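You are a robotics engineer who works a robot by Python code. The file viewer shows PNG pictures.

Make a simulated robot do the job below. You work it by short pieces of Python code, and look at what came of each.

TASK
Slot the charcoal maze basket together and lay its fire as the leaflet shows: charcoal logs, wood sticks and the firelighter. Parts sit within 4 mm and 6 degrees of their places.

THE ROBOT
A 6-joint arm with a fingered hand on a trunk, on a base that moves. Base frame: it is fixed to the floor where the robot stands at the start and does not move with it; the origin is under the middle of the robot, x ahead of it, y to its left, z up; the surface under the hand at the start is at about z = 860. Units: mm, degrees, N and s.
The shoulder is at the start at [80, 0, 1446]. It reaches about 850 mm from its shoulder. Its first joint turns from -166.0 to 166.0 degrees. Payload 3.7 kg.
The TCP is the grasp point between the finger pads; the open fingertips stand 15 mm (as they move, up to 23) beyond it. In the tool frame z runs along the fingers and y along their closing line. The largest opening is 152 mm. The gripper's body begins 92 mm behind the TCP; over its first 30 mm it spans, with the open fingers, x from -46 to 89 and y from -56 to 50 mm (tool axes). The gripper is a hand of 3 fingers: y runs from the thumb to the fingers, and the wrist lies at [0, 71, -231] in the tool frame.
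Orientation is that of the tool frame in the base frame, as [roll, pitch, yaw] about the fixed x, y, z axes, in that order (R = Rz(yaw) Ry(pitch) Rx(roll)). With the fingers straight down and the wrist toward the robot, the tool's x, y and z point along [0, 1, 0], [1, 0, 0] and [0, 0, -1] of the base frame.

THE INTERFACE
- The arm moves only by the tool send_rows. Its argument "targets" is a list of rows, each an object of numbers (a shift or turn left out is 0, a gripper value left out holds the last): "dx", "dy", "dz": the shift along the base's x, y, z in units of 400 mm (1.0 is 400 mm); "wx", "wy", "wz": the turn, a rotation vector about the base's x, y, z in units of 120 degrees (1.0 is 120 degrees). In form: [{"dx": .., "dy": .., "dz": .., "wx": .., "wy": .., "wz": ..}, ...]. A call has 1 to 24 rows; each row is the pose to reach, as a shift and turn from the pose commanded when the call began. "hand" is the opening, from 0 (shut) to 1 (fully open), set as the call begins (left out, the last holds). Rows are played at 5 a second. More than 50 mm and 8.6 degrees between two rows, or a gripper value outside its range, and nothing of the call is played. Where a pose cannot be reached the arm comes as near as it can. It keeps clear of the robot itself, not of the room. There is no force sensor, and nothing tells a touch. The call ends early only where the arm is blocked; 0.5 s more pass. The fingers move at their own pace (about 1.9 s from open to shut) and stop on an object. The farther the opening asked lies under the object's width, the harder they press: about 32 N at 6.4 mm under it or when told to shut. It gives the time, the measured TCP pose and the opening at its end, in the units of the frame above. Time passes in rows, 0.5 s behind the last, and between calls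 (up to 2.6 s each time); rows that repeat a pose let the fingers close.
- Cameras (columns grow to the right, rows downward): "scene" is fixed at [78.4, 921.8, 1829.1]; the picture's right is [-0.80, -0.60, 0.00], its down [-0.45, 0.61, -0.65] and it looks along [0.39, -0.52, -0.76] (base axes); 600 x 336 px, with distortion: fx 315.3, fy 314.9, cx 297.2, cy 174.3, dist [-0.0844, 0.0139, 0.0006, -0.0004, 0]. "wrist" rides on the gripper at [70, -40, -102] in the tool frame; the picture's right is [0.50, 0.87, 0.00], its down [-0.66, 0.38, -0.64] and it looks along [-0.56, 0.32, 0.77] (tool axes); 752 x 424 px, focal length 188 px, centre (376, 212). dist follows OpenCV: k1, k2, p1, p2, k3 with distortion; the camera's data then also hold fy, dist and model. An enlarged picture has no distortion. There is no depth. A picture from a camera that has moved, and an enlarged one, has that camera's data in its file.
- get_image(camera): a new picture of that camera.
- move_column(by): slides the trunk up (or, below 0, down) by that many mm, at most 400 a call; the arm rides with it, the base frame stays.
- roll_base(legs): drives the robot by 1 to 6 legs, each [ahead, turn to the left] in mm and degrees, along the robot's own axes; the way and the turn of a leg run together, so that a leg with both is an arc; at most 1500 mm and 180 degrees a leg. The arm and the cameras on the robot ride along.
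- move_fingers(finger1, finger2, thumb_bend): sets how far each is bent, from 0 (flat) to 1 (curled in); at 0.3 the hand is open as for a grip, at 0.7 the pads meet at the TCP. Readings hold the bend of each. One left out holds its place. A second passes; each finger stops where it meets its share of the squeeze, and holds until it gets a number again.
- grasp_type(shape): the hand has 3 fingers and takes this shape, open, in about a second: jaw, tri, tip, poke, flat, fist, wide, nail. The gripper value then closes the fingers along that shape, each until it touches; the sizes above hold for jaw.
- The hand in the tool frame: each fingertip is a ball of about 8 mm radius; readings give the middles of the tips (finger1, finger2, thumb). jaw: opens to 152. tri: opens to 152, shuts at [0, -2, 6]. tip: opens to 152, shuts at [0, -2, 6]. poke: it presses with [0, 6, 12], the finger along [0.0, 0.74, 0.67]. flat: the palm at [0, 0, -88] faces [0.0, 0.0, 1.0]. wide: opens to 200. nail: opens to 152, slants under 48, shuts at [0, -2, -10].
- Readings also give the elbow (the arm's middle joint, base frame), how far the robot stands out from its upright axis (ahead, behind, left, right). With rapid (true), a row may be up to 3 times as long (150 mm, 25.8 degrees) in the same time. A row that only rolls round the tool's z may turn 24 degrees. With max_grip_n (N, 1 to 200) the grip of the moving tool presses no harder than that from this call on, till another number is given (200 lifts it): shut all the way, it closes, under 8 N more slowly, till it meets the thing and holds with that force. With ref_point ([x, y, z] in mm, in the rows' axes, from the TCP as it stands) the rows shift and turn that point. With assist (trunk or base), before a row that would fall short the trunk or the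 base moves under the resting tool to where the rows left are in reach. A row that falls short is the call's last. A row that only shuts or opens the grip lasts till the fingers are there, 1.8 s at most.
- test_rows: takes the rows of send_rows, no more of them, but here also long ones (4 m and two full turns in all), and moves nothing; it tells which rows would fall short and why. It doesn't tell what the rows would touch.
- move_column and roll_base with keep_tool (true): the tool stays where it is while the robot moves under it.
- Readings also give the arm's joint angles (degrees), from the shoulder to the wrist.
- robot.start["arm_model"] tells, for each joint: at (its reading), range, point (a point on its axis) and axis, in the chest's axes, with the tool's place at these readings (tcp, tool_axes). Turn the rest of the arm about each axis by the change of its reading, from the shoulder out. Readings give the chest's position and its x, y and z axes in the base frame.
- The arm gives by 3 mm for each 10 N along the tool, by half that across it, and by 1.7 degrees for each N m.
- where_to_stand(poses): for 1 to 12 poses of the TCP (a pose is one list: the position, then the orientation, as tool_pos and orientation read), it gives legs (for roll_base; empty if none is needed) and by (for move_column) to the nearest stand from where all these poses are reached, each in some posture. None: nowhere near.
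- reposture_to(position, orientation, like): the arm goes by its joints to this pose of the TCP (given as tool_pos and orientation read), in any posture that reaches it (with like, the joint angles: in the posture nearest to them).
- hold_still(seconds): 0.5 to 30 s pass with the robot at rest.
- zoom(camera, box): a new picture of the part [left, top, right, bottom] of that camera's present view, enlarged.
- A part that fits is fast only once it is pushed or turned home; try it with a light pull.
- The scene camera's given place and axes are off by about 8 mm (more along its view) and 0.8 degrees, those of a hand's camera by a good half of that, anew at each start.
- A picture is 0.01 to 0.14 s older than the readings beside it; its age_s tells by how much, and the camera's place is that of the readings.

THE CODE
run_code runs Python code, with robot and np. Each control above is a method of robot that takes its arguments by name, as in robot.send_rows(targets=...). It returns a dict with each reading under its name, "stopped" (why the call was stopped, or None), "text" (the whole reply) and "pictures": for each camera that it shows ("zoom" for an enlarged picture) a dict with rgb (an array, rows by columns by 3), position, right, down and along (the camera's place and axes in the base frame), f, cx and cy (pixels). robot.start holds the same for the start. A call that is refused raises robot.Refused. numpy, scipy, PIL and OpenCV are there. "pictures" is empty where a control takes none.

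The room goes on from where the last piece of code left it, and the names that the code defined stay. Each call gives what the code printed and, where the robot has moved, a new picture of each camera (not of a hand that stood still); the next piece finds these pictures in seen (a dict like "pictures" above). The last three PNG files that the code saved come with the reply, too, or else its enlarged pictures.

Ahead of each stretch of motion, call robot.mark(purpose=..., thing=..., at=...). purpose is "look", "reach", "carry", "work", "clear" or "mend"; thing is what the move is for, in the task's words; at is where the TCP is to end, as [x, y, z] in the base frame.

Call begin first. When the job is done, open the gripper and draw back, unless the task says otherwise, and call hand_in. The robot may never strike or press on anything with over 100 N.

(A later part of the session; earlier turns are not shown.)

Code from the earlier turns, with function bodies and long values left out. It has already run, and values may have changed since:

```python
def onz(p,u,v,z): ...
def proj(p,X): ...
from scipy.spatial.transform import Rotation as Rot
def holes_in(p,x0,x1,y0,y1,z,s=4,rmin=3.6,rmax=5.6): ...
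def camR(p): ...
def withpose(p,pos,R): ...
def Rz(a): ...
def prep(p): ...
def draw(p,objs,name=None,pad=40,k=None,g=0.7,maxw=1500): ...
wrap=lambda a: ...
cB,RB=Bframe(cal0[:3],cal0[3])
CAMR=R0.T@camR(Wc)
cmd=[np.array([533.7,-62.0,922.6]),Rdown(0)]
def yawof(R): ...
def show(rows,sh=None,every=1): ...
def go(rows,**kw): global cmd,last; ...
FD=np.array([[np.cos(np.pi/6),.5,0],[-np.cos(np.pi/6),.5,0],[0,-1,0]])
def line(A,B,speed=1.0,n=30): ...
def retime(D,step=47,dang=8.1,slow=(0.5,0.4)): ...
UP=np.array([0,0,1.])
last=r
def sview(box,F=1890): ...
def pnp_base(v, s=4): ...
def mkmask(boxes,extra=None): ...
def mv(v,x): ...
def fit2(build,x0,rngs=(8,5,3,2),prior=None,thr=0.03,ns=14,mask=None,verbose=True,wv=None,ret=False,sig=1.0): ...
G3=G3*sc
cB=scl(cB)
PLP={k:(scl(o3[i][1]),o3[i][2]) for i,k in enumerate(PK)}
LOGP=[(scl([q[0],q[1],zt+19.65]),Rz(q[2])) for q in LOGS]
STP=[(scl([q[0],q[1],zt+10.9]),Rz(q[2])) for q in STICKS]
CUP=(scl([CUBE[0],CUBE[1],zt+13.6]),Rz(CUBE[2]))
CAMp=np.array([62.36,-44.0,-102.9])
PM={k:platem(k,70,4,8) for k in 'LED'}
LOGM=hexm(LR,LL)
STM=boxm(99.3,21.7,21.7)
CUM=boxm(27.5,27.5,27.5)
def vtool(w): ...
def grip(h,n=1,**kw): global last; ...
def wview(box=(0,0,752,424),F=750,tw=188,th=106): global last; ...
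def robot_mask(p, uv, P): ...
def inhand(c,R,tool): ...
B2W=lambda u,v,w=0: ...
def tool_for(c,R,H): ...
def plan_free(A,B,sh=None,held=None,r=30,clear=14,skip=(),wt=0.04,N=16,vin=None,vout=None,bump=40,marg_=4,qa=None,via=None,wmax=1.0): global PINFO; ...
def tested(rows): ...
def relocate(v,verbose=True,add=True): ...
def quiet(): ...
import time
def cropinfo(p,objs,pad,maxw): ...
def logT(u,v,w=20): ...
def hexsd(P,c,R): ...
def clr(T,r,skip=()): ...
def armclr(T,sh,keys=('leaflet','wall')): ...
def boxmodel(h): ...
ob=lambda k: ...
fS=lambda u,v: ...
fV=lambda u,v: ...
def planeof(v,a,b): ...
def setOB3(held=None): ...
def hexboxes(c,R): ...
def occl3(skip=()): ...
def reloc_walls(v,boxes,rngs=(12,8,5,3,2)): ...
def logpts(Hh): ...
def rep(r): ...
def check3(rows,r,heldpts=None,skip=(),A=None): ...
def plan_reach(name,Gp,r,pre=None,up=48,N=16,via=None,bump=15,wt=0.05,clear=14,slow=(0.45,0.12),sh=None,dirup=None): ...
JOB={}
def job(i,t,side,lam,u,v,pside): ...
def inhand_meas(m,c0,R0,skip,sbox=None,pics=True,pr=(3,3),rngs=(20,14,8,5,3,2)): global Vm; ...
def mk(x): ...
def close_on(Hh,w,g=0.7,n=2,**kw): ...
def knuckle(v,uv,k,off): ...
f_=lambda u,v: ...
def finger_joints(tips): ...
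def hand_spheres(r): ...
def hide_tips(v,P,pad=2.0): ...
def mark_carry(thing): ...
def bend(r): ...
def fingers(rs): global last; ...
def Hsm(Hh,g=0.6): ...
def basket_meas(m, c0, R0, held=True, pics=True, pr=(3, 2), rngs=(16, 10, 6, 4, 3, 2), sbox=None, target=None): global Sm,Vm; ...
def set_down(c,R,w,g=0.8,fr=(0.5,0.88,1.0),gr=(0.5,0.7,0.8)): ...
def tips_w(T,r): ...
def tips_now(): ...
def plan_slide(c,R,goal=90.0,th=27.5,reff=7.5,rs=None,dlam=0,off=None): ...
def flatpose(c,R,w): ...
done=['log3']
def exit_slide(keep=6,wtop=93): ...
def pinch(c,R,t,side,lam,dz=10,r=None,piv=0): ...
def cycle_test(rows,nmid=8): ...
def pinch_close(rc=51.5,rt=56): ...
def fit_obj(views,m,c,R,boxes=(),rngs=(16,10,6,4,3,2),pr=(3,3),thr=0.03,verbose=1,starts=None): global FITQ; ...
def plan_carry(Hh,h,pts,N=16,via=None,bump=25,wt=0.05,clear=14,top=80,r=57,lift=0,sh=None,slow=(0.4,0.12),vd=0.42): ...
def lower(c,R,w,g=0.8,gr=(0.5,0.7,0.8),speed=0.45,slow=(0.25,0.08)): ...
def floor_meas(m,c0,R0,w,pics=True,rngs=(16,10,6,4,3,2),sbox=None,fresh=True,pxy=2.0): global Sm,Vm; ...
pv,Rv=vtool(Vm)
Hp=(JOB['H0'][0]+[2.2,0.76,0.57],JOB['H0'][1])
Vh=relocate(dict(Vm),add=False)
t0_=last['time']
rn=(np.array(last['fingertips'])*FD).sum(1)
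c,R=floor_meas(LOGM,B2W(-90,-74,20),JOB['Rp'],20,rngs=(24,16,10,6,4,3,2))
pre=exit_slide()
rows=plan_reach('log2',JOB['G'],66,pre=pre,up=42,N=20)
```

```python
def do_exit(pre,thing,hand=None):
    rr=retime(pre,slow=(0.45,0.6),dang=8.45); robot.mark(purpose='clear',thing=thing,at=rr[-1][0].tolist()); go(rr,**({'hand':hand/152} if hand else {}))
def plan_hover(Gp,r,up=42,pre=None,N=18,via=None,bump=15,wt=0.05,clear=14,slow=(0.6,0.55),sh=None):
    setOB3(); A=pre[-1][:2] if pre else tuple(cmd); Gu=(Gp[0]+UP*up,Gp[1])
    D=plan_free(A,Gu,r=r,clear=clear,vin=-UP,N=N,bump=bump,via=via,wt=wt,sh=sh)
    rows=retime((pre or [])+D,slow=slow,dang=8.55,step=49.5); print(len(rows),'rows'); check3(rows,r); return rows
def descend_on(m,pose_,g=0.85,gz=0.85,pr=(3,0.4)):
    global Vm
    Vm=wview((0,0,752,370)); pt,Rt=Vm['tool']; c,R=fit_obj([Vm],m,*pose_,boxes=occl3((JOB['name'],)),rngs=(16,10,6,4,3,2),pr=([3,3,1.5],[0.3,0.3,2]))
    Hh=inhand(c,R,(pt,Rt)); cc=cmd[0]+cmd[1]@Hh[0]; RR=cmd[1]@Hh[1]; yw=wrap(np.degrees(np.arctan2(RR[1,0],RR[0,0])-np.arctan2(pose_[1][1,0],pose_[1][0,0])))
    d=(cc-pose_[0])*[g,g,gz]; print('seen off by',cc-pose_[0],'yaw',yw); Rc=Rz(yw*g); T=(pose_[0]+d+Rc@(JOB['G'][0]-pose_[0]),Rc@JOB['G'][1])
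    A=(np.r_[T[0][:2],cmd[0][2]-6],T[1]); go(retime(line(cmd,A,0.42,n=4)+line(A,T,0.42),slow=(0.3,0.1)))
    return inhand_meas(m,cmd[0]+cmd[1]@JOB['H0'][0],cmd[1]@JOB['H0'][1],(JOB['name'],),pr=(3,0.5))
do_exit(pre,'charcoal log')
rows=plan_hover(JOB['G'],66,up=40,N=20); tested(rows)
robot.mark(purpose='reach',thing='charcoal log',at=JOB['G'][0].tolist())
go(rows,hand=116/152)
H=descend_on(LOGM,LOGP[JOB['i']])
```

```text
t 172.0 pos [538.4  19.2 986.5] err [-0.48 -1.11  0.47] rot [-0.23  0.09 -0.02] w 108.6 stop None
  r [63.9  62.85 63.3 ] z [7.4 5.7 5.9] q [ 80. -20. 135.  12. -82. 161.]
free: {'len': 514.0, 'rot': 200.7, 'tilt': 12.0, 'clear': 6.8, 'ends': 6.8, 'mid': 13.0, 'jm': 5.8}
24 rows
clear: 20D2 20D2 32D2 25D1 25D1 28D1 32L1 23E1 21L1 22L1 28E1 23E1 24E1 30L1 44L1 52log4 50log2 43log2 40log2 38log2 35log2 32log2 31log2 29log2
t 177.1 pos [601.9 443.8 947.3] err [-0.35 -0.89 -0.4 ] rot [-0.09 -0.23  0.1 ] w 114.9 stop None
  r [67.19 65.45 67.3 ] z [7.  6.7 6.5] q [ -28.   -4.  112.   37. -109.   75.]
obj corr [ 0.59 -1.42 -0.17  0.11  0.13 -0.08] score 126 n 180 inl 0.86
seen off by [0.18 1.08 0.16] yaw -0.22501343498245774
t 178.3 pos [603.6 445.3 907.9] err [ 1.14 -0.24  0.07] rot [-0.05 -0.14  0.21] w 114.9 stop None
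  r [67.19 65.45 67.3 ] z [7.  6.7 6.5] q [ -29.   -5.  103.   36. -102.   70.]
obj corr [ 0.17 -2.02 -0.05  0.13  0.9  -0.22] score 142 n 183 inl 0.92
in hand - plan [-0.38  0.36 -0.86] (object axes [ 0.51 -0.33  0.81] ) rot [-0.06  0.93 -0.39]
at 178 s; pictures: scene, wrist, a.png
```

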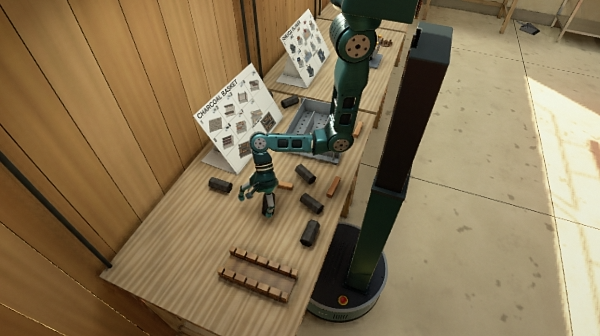

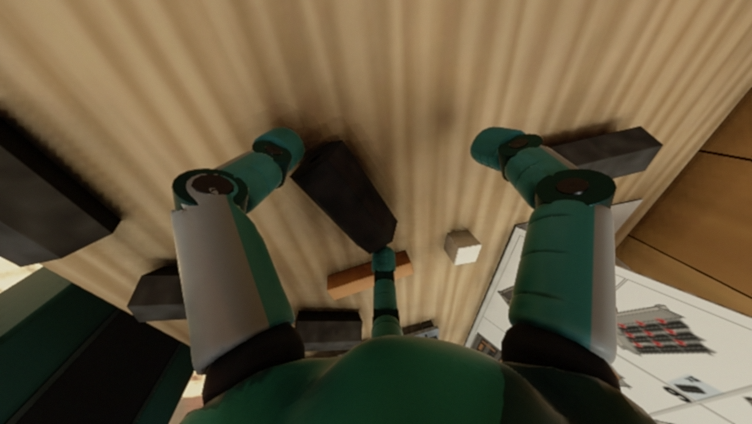

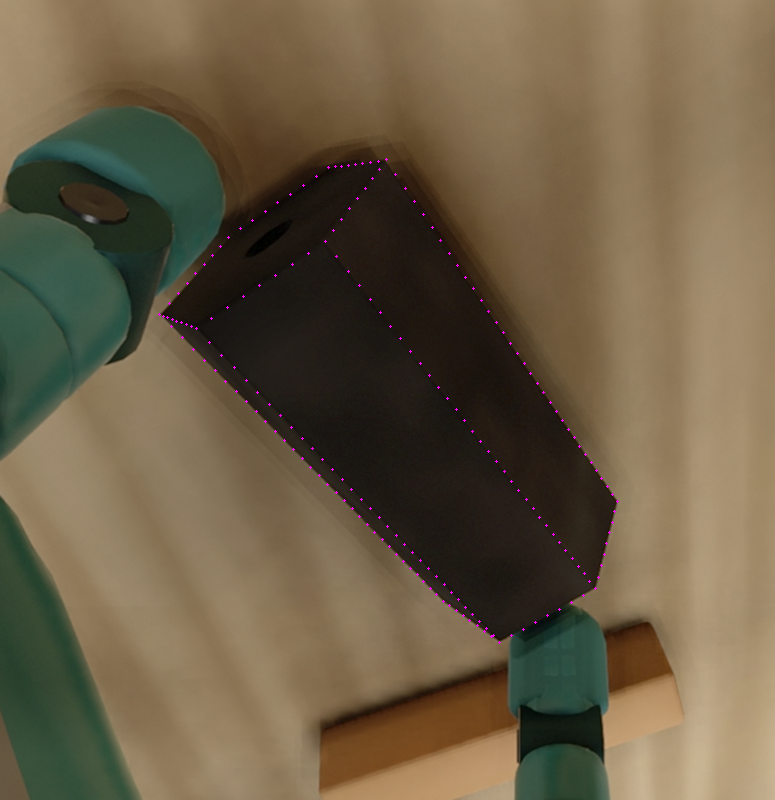

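```python
def pinch_lift(m,thing,up=25,rmax=57.3,**kw):
    rn=pinch_close(**kw)
    Hh=inhand_meas(m,cmd[0]+cmd[1]@H[0],cmd[1]@H[1],(JOB['name'],),pr=(3,1),pics=False)
    assert np.delete(rn,JOB['t']).mean()<rmax and np.linalg.norm(Hh[0]-JOB['H0'][0])<4.5
    mark_carry(thing); go(retime(line(cmd,(cmd[0]+[0,0,up],cmd[1]),0.3),slow=(0.2,0.3)))
    return inhand_meas(m,cmd[0]+cmd[1]@Hh[0],cmd[1]@Hh[1],(JOB['name'],),pr=(3,2))
JOB['u']=0.9
H=pinch_lift(LOGM,'charcoal log')
rows=plan_carry(H,80,logpts(H),N=20,slow=(0.6,0.55)); show(rows,every=3); tested(rows)
```

```text
t 179.3 pos [603.7 445.3 907.8] err [ 1.24 -0.24 -0.03] rot [ 0.04 -0.18  0.11] w 83.7 stop None
  r [57.97 56.51 56.2 ] z [6.8 6.5 5.9] q [ -29.   -5.  103.   36. -102.   70.]
  bend [0.44, 0.45, 0.45]
obj corr [-0.62 -0.72 -0.53  0.02 -0.56  0.35] score 130 n 154 inl 0.93
in hand - plan [ 0.65  0.58 -1.17] (object axes [0.18 0.59 1.32] ) rot [-0.27  0.38 -0.21]
t 180.1 pos [602.  445.  932.2] err [-0.46 -0.54 -0.63] rot [ 0.04 -0.18  0.21] w 84.6 stop None
  r [57.97 55.18 57.3 ] z [6.8 6.1 6.2] q [ -29.   -5.  108.   36. -106.   73.]
obj corr [-0.91 -0.78 -1.52  0.12 -0.49  1.  ] score 122 n 152 inl 0.94
in hand - plan [ 0.95 -0.17 -0.78] (object axes [-0.62  0.56  0.91] ) rot [-0.42 -0.06  0.63]
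free: {'len': 580.5, 'rot': 199.8, 'tilt': 14.1, 'clear': 10.0, 'ends': 10.0, 'mid': 13.1, 'jm': 8.5}
25 rows
clear: 27h:table 31h:table 31h:stick0 23h:stick0 23h:stick0 28h:stick0 32h:stick0 37h:stick0 41h:log4 38h:log4 37h:log4 36L1 39L1 35h:L1 17h:L1 14h:L1 15h:E1 15h:L1 15h:L1 15h:D1 14h:D1 16h:D2 15h:D2 14h:D2 22h:D2
0 [603. 443. 937.] T [289. 272.] yaw -30 tilt 12 (array([ -29.,   -6.,  111.,   37., -103.,   79.]), 12)
3 [622. 385. 951.] T [292. 211.] yaw -55 tilt 12 (array([-18., -13., 121.,  35., -97.,  92.]), 18)
6 [645. 314. 965.] T [296. 137.] yaw -79 tilt 12 (array([ -3., -18., 127.,  33., -94., 100.]), 20)
9 [670. 250. 979.] T [304.  68.] yaw -104 tilt 12 (array([ 12., -17., 130.,  30., -92., 110.]), 17)
12 [695. 194. 998.] T [313.   8.] yaw -128 tilt 11 (array([ 21., -13., 131.,  24., -92., 125.]), 16)
15 [ 701.  134. 1013.] T [303. -52.] yaw -152 tilt 12 (array([ 29.,  -8., 131.,  15., -93., 140.]), 16)
18 [ 668.   58. 1014.] T [ 252. -117.] yaw -177 tilt 13 (array([ 43.,  -8., 131.,   8., -92., 148.]), 16)
21 [ 604.  -17. 1014.] T [ 170. -172.] yaw 159 tilt 14 (array([ 61.,  -8., 131.,   5., -90., 152.]), 16)
24 [ 563.  -51. 1007.] T [ 122. -195.] yaw 137 tilt 12 (array([ 71.,  -8., 129.,  -1., -86., 163.]), 9)
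at 180 s; pictures: scene, wrist, z.png, a.png
```

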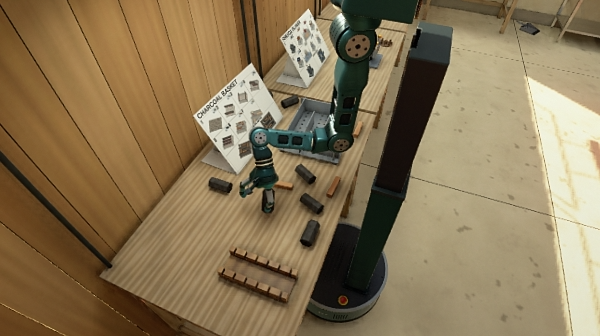

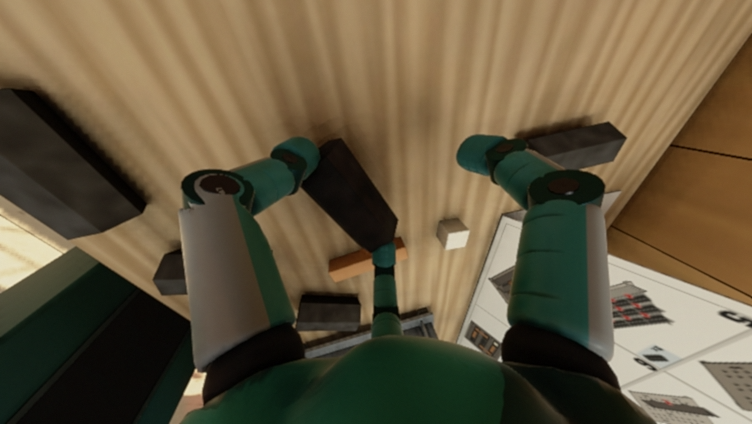

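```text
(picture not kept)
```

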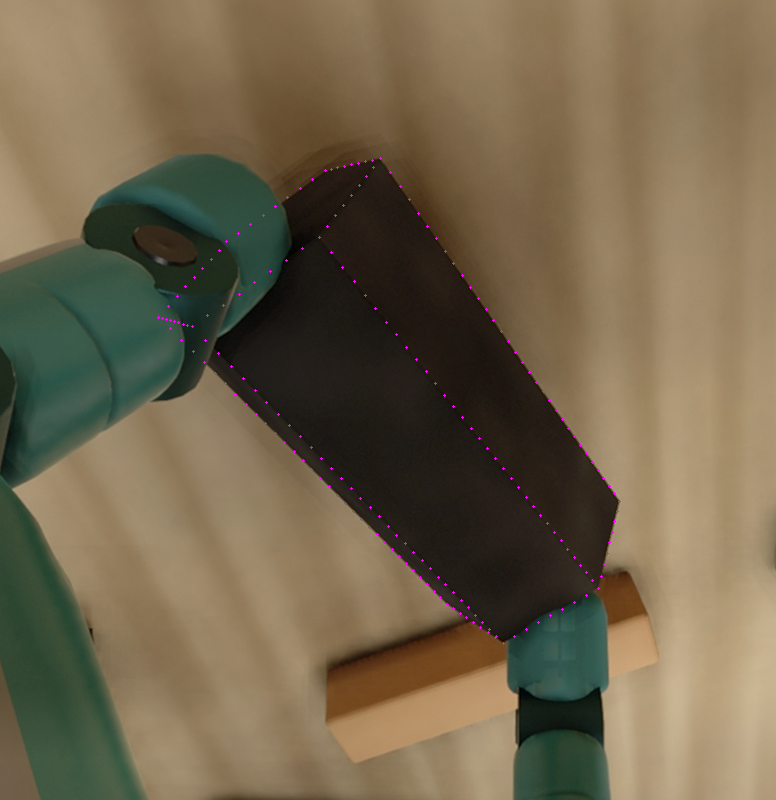

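```python
def fit24(rows):
    if len(rows)<=24: return rows
    seq=[tuple(cmd)]+rows; D=[x for a,b in zip(seq[:-1],seq[1:]) for x in line(a,b,n=6)]
    for s in(0.6,0.7,0.8,0.9,1.0):
        rr=retime(D,slow=(s,s),dang=8.58,step=49.7)
        if len(rr)<=24: return rr
    return rows
rows=fit24(rows); print(len(rows)); tested(rows)
go(rows)
c,R,H=basket_meas(LOGM,*H)
def refit_done(ids,m=None):
    out={}
    for i in ids:
        c0,R0=LOGP[i]; own=hexboxes(c,R) if JOB['name'] not in done else []
        cc,RR=fit_obj([Vm],LOGM,c0,R0,boxes=occl3(('log%d'%i,JOB['name']) if own else ('log%d'%i,))+own,rngs=(10,6,4,3,2),pr=([1.5,1.5,0.25],[0.15,0.15,1]),starts=[(np.zeros(6),(10,6,4,3,2)),(np.zeros(6),(5,3,2))])
        print(' log',i,RB.T@(cc-cB)); out[i]=(cc,RR)
    return out
o=refit_done([1,3]); draw(Vm,[(LOGM,*o[1]),(LOGM,*o[3]),(LOGM,c,R)],'b.png',maxw=1200,g=0.55);
```

```text
24
t 185.3 pos [ 564.   -51.8 1007.5] err [ 1.45 -0.59  0.27] rot [0.01 0.01 0.15] w 84.7 stop None
  r [57.97 54.82 57.3 ] z [6.8 6.  6.2] q [ 71.  -8. 129.  -1. -86. 163.]
n 587 med 0.55 inl 0.74 sd 
cam corr [ 0.09  0.01  0.36 -0.01  0.08  0.04]
vision-cmd [1.17 0.93 1.58]
obj corr [-0.28 -0.04 -0.4   0.94 -0.62  0.27] score 105 n 153 inl 0.88
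object uvw [  2.31 -73.07 101.14] rot [-0.86  0.61  0.41]
obj corr [-0.31  0.17 -0.07  0.05  0.05 -0.14] score 55 n 74 inl 0.93
 log 1 [-88.21 -74.24  19.93]
obj corr [-0.41 -0.24  0.18 -0.07  0.   -0.02] score 125 n 160 inl 0.96
 log 3 [ 90.75 -73.07  20.18]
at 185 s; pictures: scene, wrist, a.png, b.png
```

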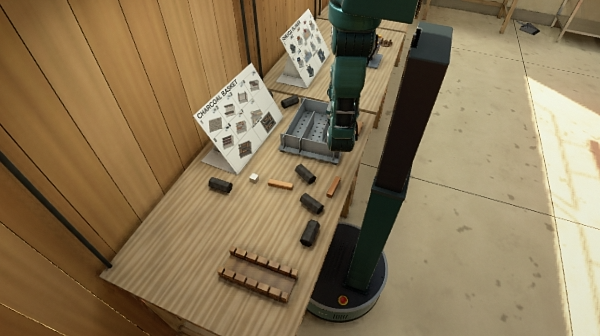

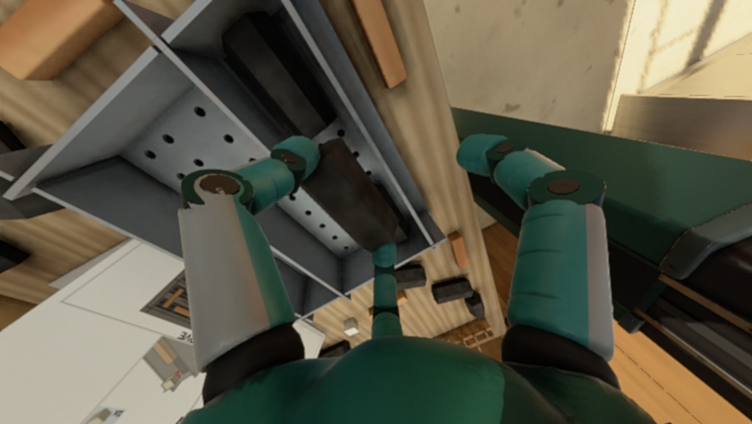

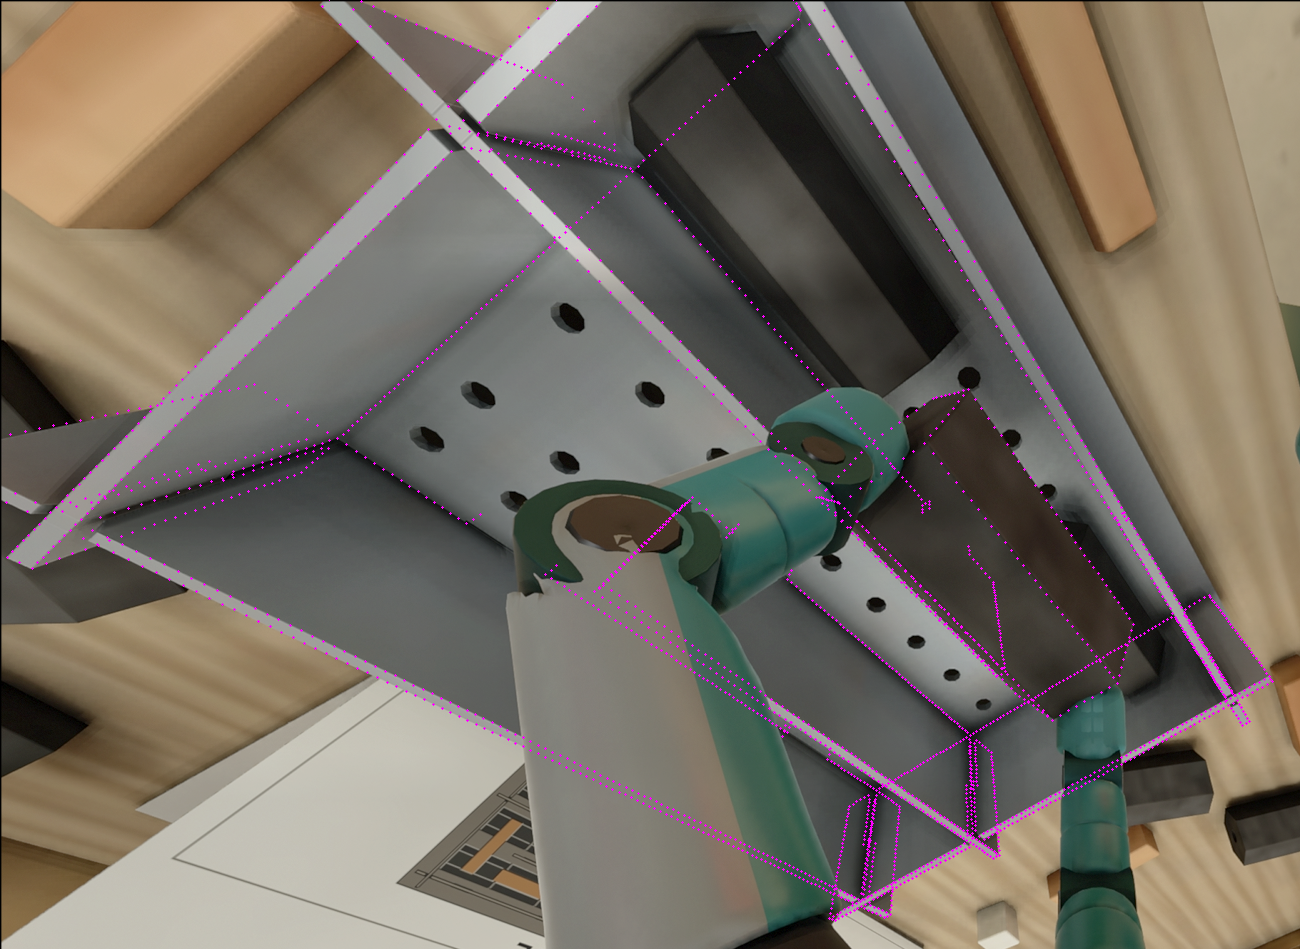

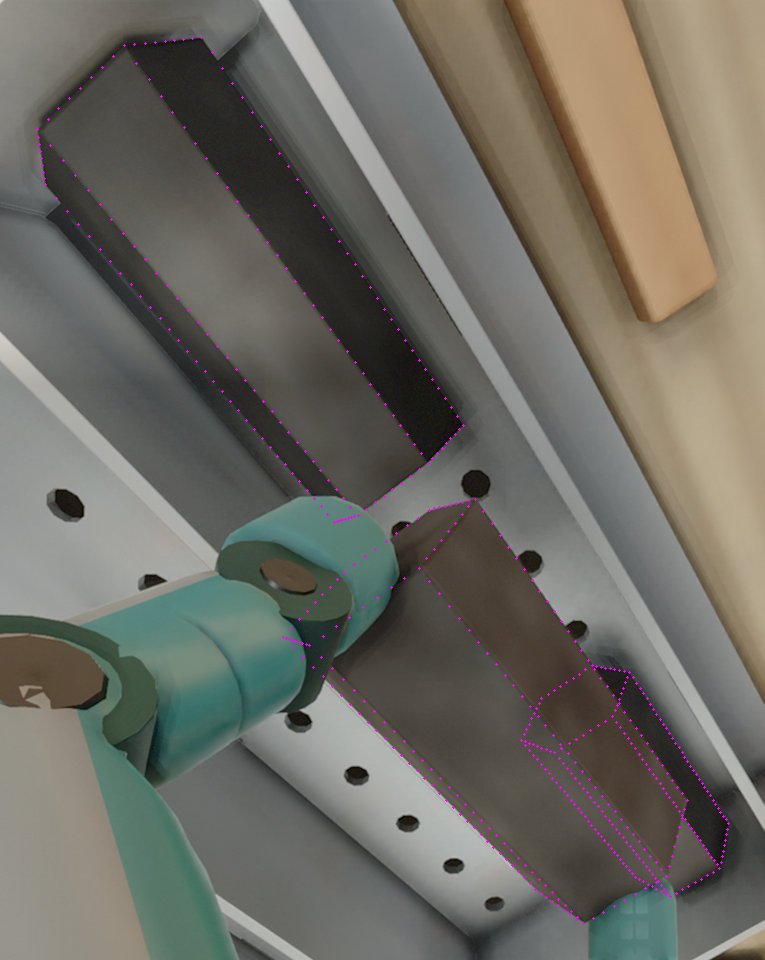

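```python
JOB['u']=1.0; JOB['v']=-74.5
def tip_over_log(Hh):
    rn=(np.array(last['fingertips'])*FD).sum(1); ks=[k for k in range(3) if k!=JOB['t']]
    return np.array([Hh[1].T@(FD[k]*56+[0,0,6]-Hh[0]) for k in ks])
print(tip_over_log(H)); wl=49.5-tip_over_log(H)[:,2].min(); print('log centre to',wl)
rows=lower(c,R,wl,speed=0.36); print(len(rows)); go(rows)
Hp=H; c,R,H=basket_meas(LOGM,*H,pr=(0.7,0.6),pics=False); draw(Vm,[(LOGM,c,R),(LOGM,*LOGP[1]),(LOGM,*LOGP[3])],'a.png',pad=100,maxw=1200,g=0.55)
print(tips_w(vtool(Vm),[58,56,56]), RB.T@(vtool(Vm)[0]+vtool(Vm)[1]@Hp[0]-cB))
```

```text
[[ 49.57  -0.67  14.6 ]
 [-47.41   0.87  15.75]]
log centre to 34.89666813446284
move [ -1.38  -1.32 -66.47] [ 0.43 -0.42 -0.33]
6
t 186.9 pos [562.6 -50.4 940.6] err [ 1.73 -0.15 -0.16] rot [ 0.38 -0.08  0.05] w 84.9 stop None
  r [57.97 54.39 57.3 ] z [6.8 5.4 6.2] q [ 71. -12. 117.  -0. -70. 163.]
n 371 med 0.61 inl 0.61 sd 
cam corr [ 0.57 -0.83 -1.5   0.43  0.01  0.11]
vision-cmd [1.26 0.29 0.79]
obj corr [-0.49  0.27  0.48 -0.76 -0.13  0.34] score 131 n 151 inl 0.95
object uvw [  1.5  -74.96  34.68] rot [0.62 0.98 0.52]
[[  -0.86 -158.99   66.72]
 [ -48.34  -74.15   49.54]
 [  48.64  -75.37   49.26]] [  1.01 -74.69  34.21]
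at 187 s; pictures: scene, wrist, z.png, a.png
```

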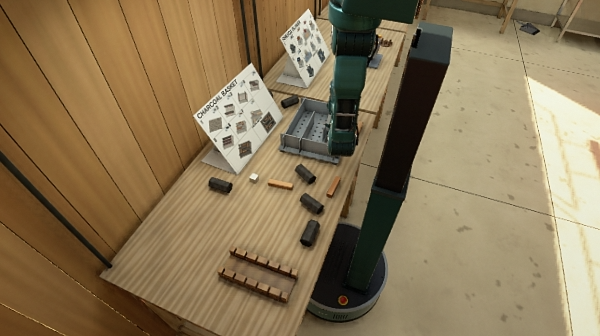

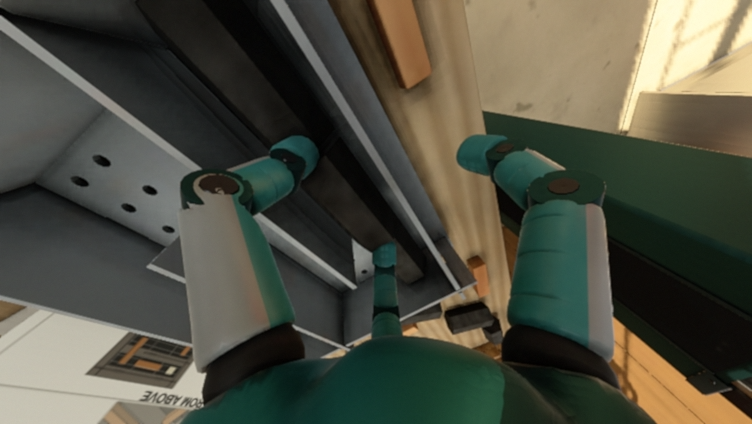

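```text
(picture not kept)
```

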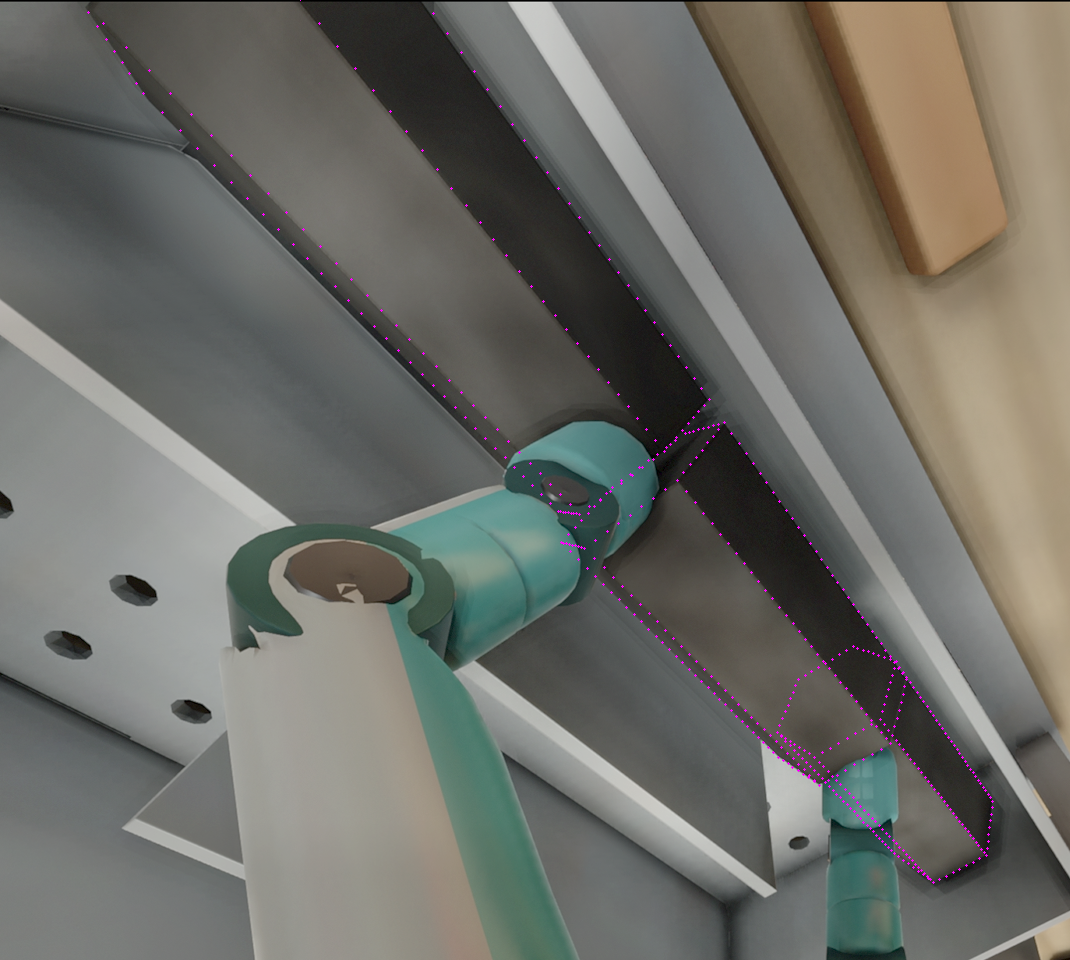

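```python
robot.mark(purpose='clear',thing='charcoal log',at=(cmd[0]+[0,0,45]).tolist())
grip(105/152)
c,R=floor_meas(LOGM,c,R,20,rngs=(24,16,10,6,4,3,2),pics=False)
o=refit_done([1,3]); draw(Vm,[(LOGM,*o[1]),(LOGM,*o[3]),(LOGM,c,R)],'a.png',pad=100,maxw=1200,g=0.55);
```

```text
t 188.4 pos [562.7 -52.  942.2] err [ 1.83 -1.75  1.44] rot [ 0.39 -0.22 -0.03] w 102.8 stop None
  r [59.75 56.35 61.6 ] z [7.4 5.9 5.4] q [ 72. -11. 117.  -0. -70. 163.]
n 367 med 0.62 inl 0.66 sd 
cam corr [ 0.63 -1.86 -1.69  0.3  -0.25  0.1 ]
vision-cmd [2.47 0.43 0.88]
obj corr [-1.97 -1.97 -0.48 -0.08  0.05 -0.97] score 110 n 155 inl 0.84
object uvw [  3.46 -72.97  19.52] rot [ 0.09 -0.07 -0.44]
obj corr [-1.51 -0.29 -0.31  0.03  0.12  0.51] score 91 n 120 inl 0.89
 log 1 [-87.   -73.78  19.69]
obj corr [-0.1   0.54 -0.52  0.18  0.01  0.07] score 93 n 119 inl 0.96
 log 3 [ 91.06 -72.28  19.48]
at 188 s; pictures: scene, wrist, z.png, a.png
```

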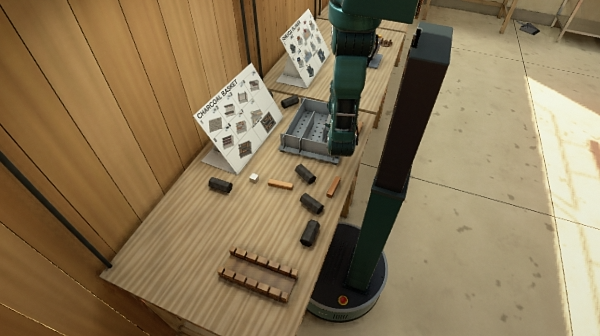

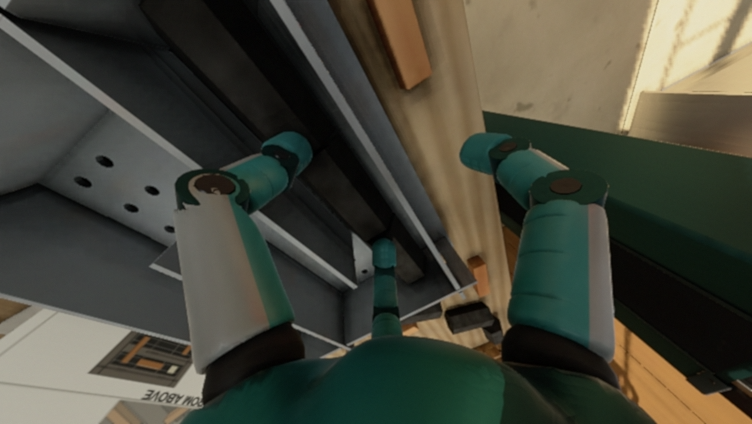

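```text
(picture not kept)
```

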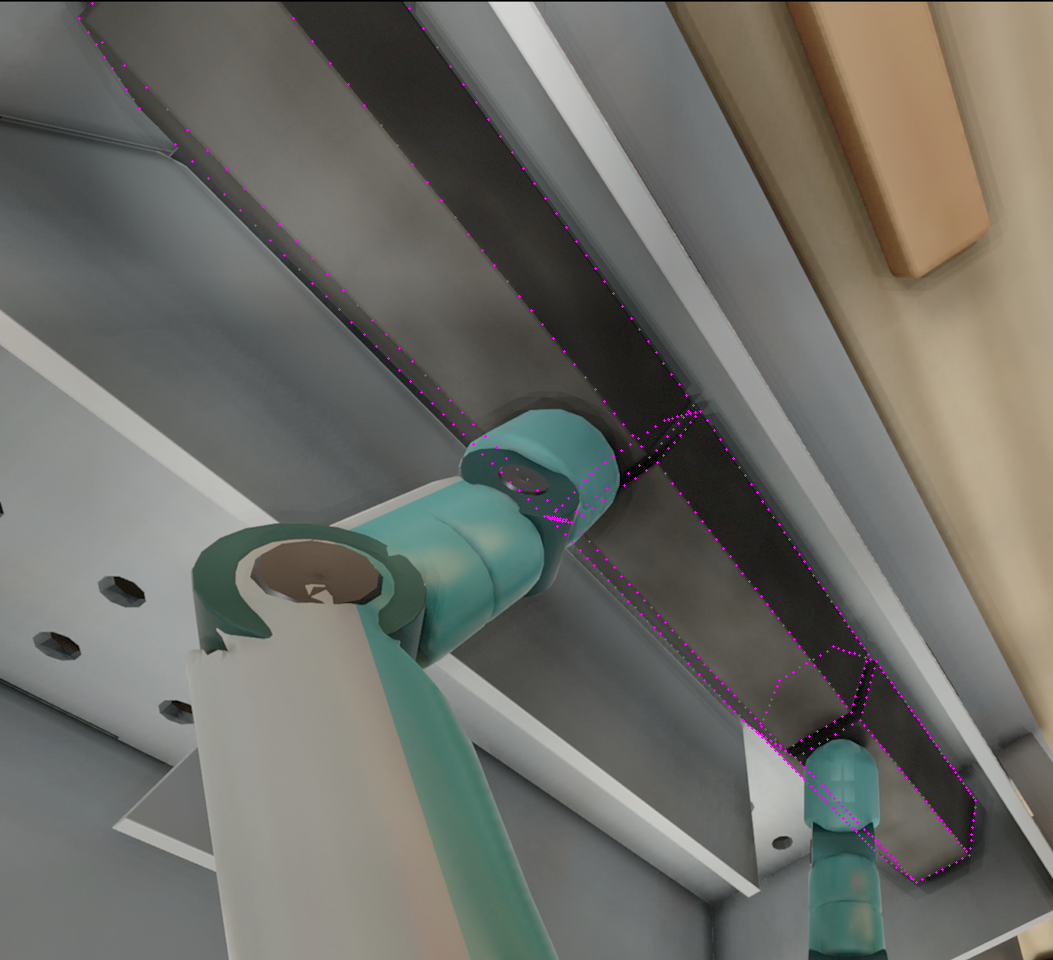

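```python
Sm=sview([270,85,360,175]); prep(Sm)
draw(Vm,[(PM[k[0]],*PLP[k]) for k in PLP],'a.png',maxw=1500)
draw(Sm,[(LOGM,*o[1]),(LOGM,*o[3]),(LOGM,c,R)]+[(PM[k[0]],*PLP[k]) for k in PLP],'b.png',maxw=1100);
```

```text
at 188 s; pictures: a.png, b.png
```

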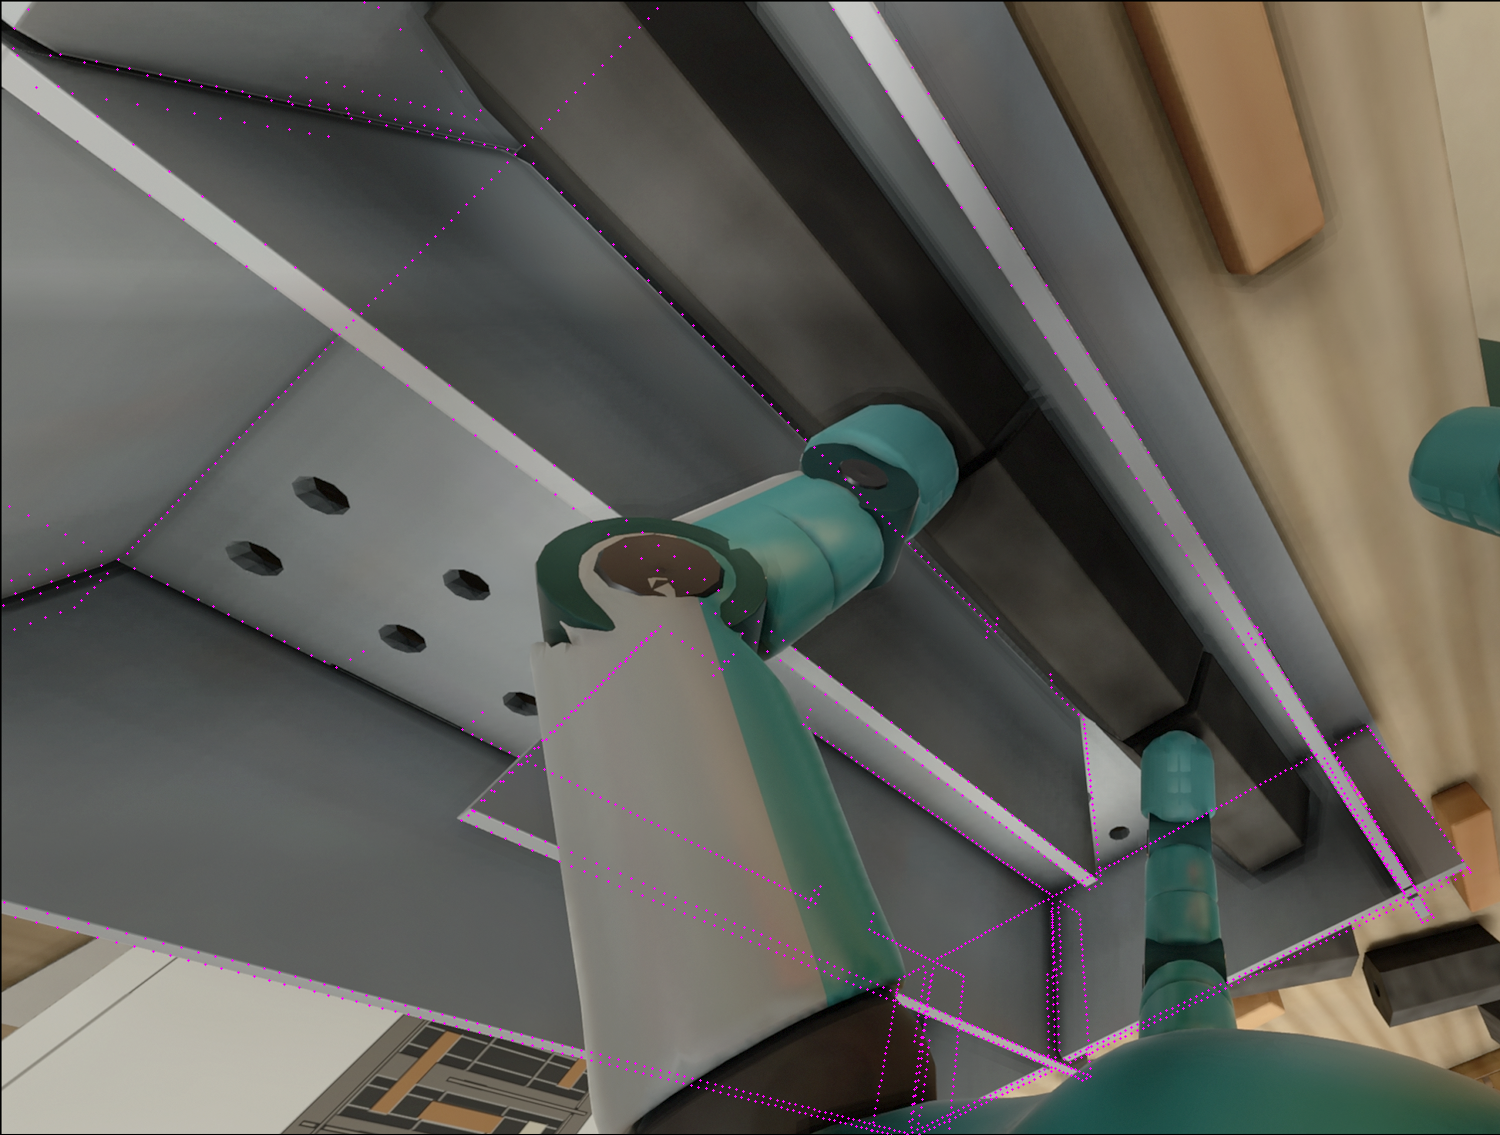

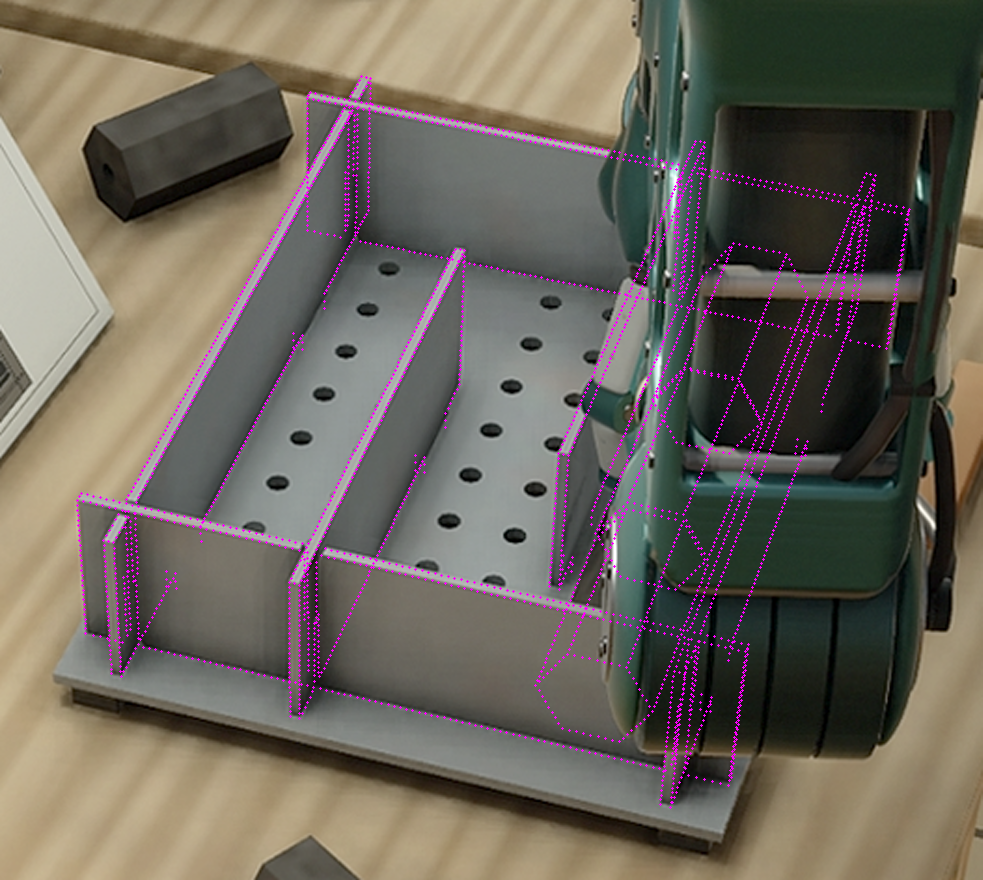

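```python
def placed_objs():
    o={}
    for n in done:
        if n.startswith('log'): o[n]=(LOGM,*LOGP[int(n[3:])])
        elif n.startswith('stick'): o[n]=(STM,*STP[int(n[5:])])
        else: o[n]=(CUM,*CUP)
    return o
def raw_view(v):
    pt,Rt=v['tool']; return withpose(v,pt+Rt@CAMp,Rt@CAMR)
def good_holes(v,boxes):
    h=pnp_base(v)
    if h is None:
        hh=holes_in(v,cB[0]-190,cB[0]+190,cB[1]-200,cB[1]+200,cB[2],s=4)
        if not len(hh): return np.zeros(0,int),np.zeros((0,2))
        X=np.array([q[0] for q in hh]); d=np.linalg.norm(X[:,None]-(cB+G3@RB.T)[None],axis=2); h=(d.argmin(1),np.array([q[1] for q in hh]))
    idx,uv=h; Gw=(cB+G3@RB.T)[idx]; ok=np.linalg.norm(onz_many(v,uv)-Gw,axis=1)<3
    for dx,dy in((0,0),(6,0),(-6,0),(0,6),(0,-6)): P=Gw+[dx,dy,0.6]; ok&=mkmask(boxes,robot_mask)(v,proj(v,P),P)
    return idx[ok],uv[ok]
def onz_many(v,uv): return np.array([onz(v,a,b,cB[2]) for a,b in uv]).reshape(-1,3)
def bundle(Vs,S=None,extra_boxes=(),rngs=(8,5,3,2),names=None,update=True,wallsd=1.0):
    po=placed_objs(); names=list(po) if names is None else names; ks=list(PLP); nv=len(Vs)
    for v in Vs+([S] if S is not None else []): prep(v)
    bx=occl3()+list(extra_boxes); hs=[good_holes(v,bx) for v in Vs]; Gw=cB+G3@RB.T; print('holes',[len(h[0]) for h in hs])
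    raws=[raw_view(v) for v in Vs]; x0=np.zeros(6*nv+4*6+3*len(names))
    for j,(v,rw) in enumerate(zip(Vs,raws)): x0[6*j:6*j+6]=np.r_[v['position']-rw['position'],np.degrees(Rot.from_matrix(camR(v)@camR(rw).T).as_rotvec())]
    def build(x):
        vs=[mv(rw,x[6*j:6*j+6]) for j,rw in enumerate(raws)]+([S] if S is not None else []); o=[]; p=6*nv
        for k in ks:
            c,R=PLP[k]; a=x[p:p+4]; p+=4; o.append((PM[k[0]],c+R@[a[0],a[1],0],R@Rot.from_rotvec(np.radians([a[2],0,a[3]])).as_matrix()))
        for n in names:
            m,c,R=po[n]; a=x[p:p+3]; p+=3; o.append((m,c+RB@[a[0],a[1],0],Rz(a[2])@R))
        return vs,o
    sd=np.r_[np.tile([1,1,1,.15,.15,.15],nv),np.tile(np.array([.5,.4,.4,.2])*wallsd,6),np.tile([2,2,1.5],len(names))]
    def prior(x):
        r=[x/sd]
        for j,(idx,uv) in enumerate(hs):
            if len(idx): e=(proj(mv(raws[j],x[6*j:6*j+6]),Gw[idx])-uv).ravel()*3; r.append(np.sign(e)*3*np.sqrt(np.log1p((e/3)**2)))
        return np.concatenate(r)
    x=fit2(build,x0,rngs=rngs,mask=mkmask(bx,robot_mask),prior=prior,ns=14); vs,o=build(x)
    print('cam',x[:6*nv]); print('walls',{k:list(x[6*nv+4*i:6*nv+4*i+4].round(1)) for i,k in enumerate(ks)}.__repr__().replace('np.float64','').replace('(','').replace(')',''))
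    for n,(m,c,R) in zip(names,o[6:]):
        print(' ',n,(RB.T@(c-cB)).round(1),'yaw %.1f'%(wrap(2*(np.degrees(np.arctan2(R[1,0],R[0,0]))-np.degrees(np.arctan2(RB[1,0],RB[0,0]))))/2))
        if update:
            if n.startswith('log'): LOGP[int(n[3:])]=(c,R)
            elif n.startswith('stick'): STP[int(n[5:])]=(c,R)
            else: globals()['CUP']=(c,R)
    if update:
        for k,(m,c,R) in zip(ks,o): PLP[k]=(c,R)
    return vs,o
LOGP[2]=flatpose(c-RB[:,0]*0.7,R,20); done.append('log2')
t0=time.time(); vs,o_=bundle([Vm],Sm); print(time.time()-t0); Vm=vs[0]
draw(Vm,o_,'a.png',maxw=1500,g=0.55);
```

```text
holes [4]
n 1006 med 0.17 inl 0.92 sd 
cam [-0.14 -0.72 -0.32  0.06 -0.09 -0.05]
walls {'L1': [0.1, -0.0, -0.0, 0.0], 'L2': [-0.3, 0.6, -0.0, -0.2], 'E1': [-0.3, -0.6, 0.1, 0.2], 'E2': [-0.0, 0.1, -0.1, -0.0], 'D1': [0.2, 0.1, 0.1, -0.0], 'D2': [-0.5, -0.1, 0.2, 0.0]}
  log3 [ 90.9 -73.1  20. ] yaw 0.7
  log1 [-88.5 -74.2  20. ] yaw 0.4
  log2 [  2.5 -73.6  20. ] yaw -0.5
8.305095911026001
at 188 s; pictures: a.png
```

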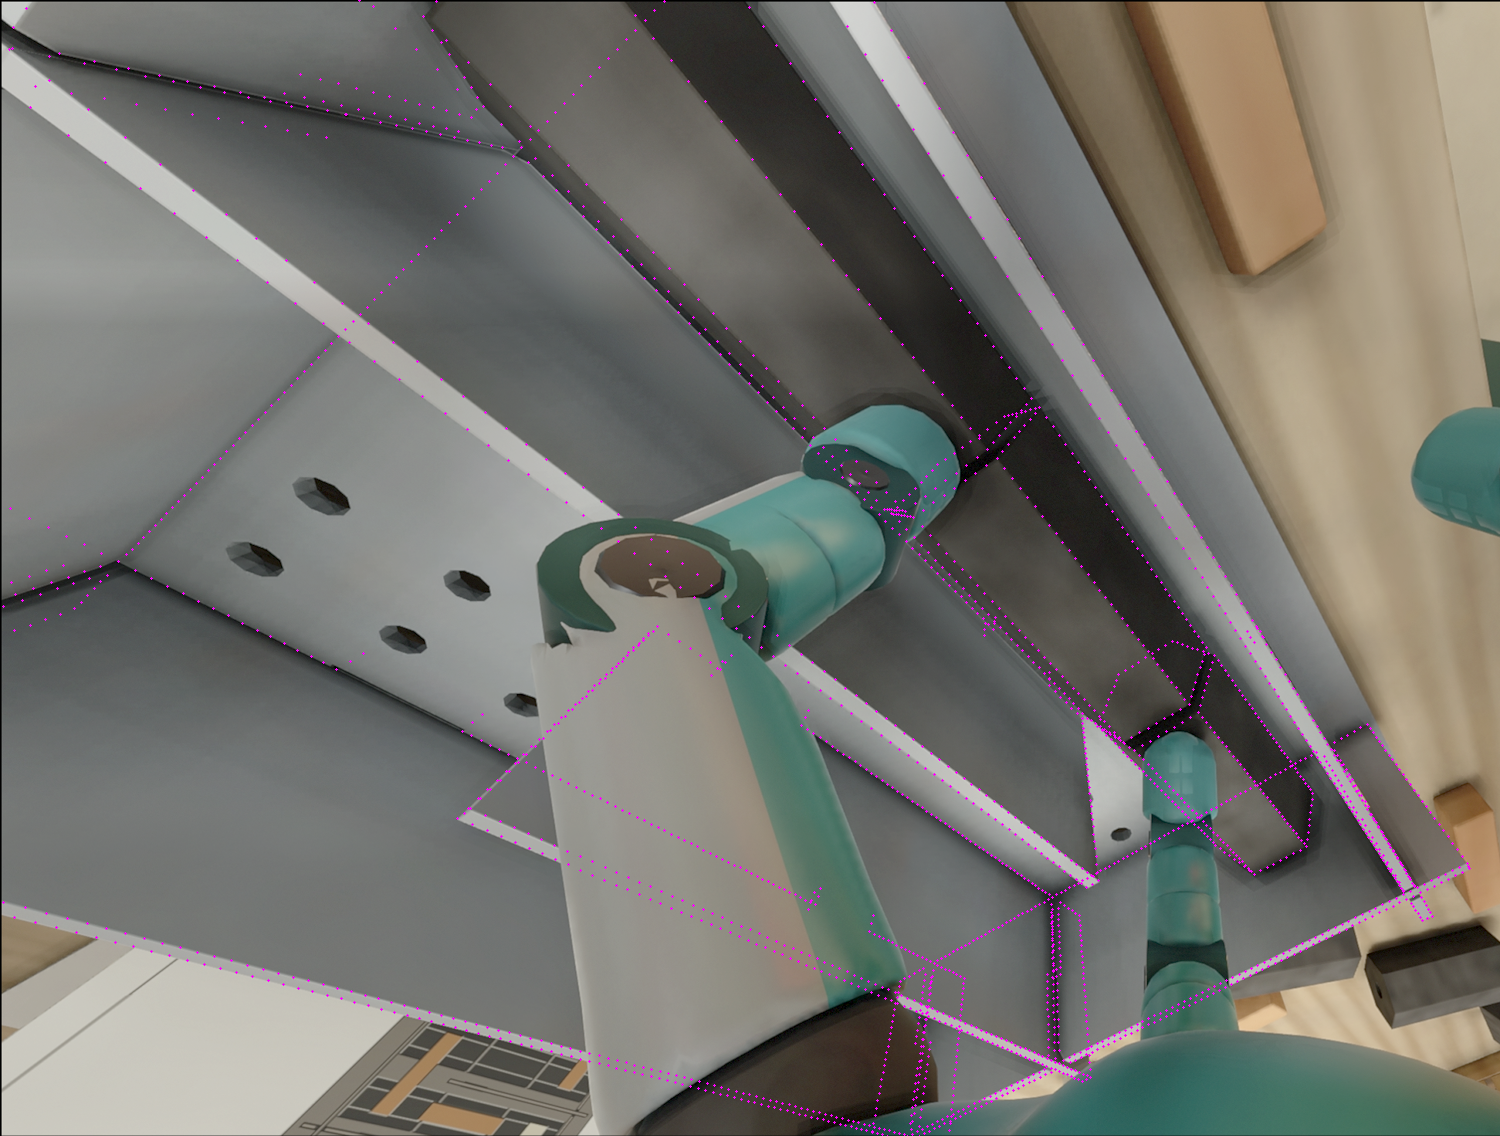

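```python
def exit_up(dz=44): return line(cmd,(cmd[0]+[0,0,dz],cmd[1]),0.8)
def job(i,t,side,lam,u,v,pside,dz=None,piv=0):
    dz=dz or (16.0 if u==0 else 10.5)
    JOB.clear(); JOB.update(i=i,name='log%d'%i,t=t,side=side,lam=lam,u=u,v=v,pside=pside,dz=dz,G=pinch(*LOGP[i],t,side,lam,dz,piv=piv))
    JOB['H0']=inhand(*LOGP[i],JOB['G']); JOB['Rp']=RB@Rz(0 if side==pside else 180)
    print('psi pick %.0f place %.0f'%(yawof(JOB['G'][1]),yawof(tool_for(B2W(u,v,20),JOB['Rp'],JOB['H0'])[1])))
pre=exit_up()
job(4,2,1,11,-58,0,1)
rows=plan_reach('log4',JOB['G'],66,pre=pre,up=45,N=16); show(rows,every=2); cycle_test(rows)
```

```text
psi pick -105 place -163
free: {'len': 370.2, 'rot': 125.7, 'tilt': 12.1, 'clear': 5.3, 'ends': 5.3, 'mid': 13.7, 'jm': 3.6}
21 rows
clear: 6log1 20D2 22D2 24D2 33E1 25D1 22E1 22E1 23E1 27E1 26E1 27D1 24D1 23E1 19D1 22D1 34log4 22log4 8log4 6log4 6log4
0 [561. -50. 968.] T [ 120. -194.] yaw 136 tilt 12 (array([ 71., -11., 123.,  -1., -76., 163.]), 9)
2 [579. -28. 993.] T [ 143. -177.] yaw 148 tilt 10 (array([ 69., -12., 129.,   7., -82., 155.]), 17)
4 [601.   3. 993.] T [ 173. -153.] yaw 164 tilt 8 (array([ 67., -14., 131.,  16., -84., 144.]), 16)
6 [621.  36. 990.] T [ 200. -126.] yaw -180 tilt 5 (array([ 64., -15., 131.,  25., -87., 134.]), 16)
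8 [634.  74. 989.] T [223. -93.] yaw -164 tilt 3 (array([ 61., -16., 131.,  34., -92., 125.]), 16)
10 [639. 117. 990.] T [240. -52.] yaw -148 tilt 2 (array([ 57., -17., 131.,  41., -98., 118.]), 16)
12 [635. 164. 994.] T [247.  -6.] yaw -133 tilt 6 (array([  51.,  -17.,  131.,   47., -105.,  114.]), 10)
14 [612. 214. 990.] T [238.  48.] yaw -117 tilt 10 (array([  45.,  -19.,  130.,   52., -111.,  109.]), 4)
16 [568. 248. 952.] T [205.  92.] yaw -105 tilt 11 (array([  45.,  -28.,  127.,   52., -108.,   89.]), 7)
18 [562. 250. 921.] T [200.  96.] yaw -105 tilt 11 (array([  46.,  -30.,  121.,   50., -103.,   80.]), 12)
20 [562. 250. 902.] T [200.  96.] yaw -105 tilt 11 (array([  46.,  -30.,  117.,   49., -100.,   77.]), 15)
free: {'len': 267.0, 'rot': 58.7, 'tilt': 11.9, 'clear': 12.1, 'ends': 12.1, 'mid': 13.9, 'jm': 3.8}
[17, 16, 14, 4, 14, 15, 7, 4, 4, 5, 7, 10, 13, 17, 20, 32, 20, 13, 14]
would fall short: row 5, 6, 7 (row 5: the arm would meet the robot's body; short by 47.0 mm and 6.0 degrees; another posture of the arm reaches the last pose; with assist the robot looks for a place from which the rows are in reach)
fingertips at the last pose, as now bent (base frame): [[644.0, 19.0, 914.0], [619.0, 105.0, 962.0], [719.0, 82.0, 955.0]]
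at 188 s; pictures: scene, wrist
```

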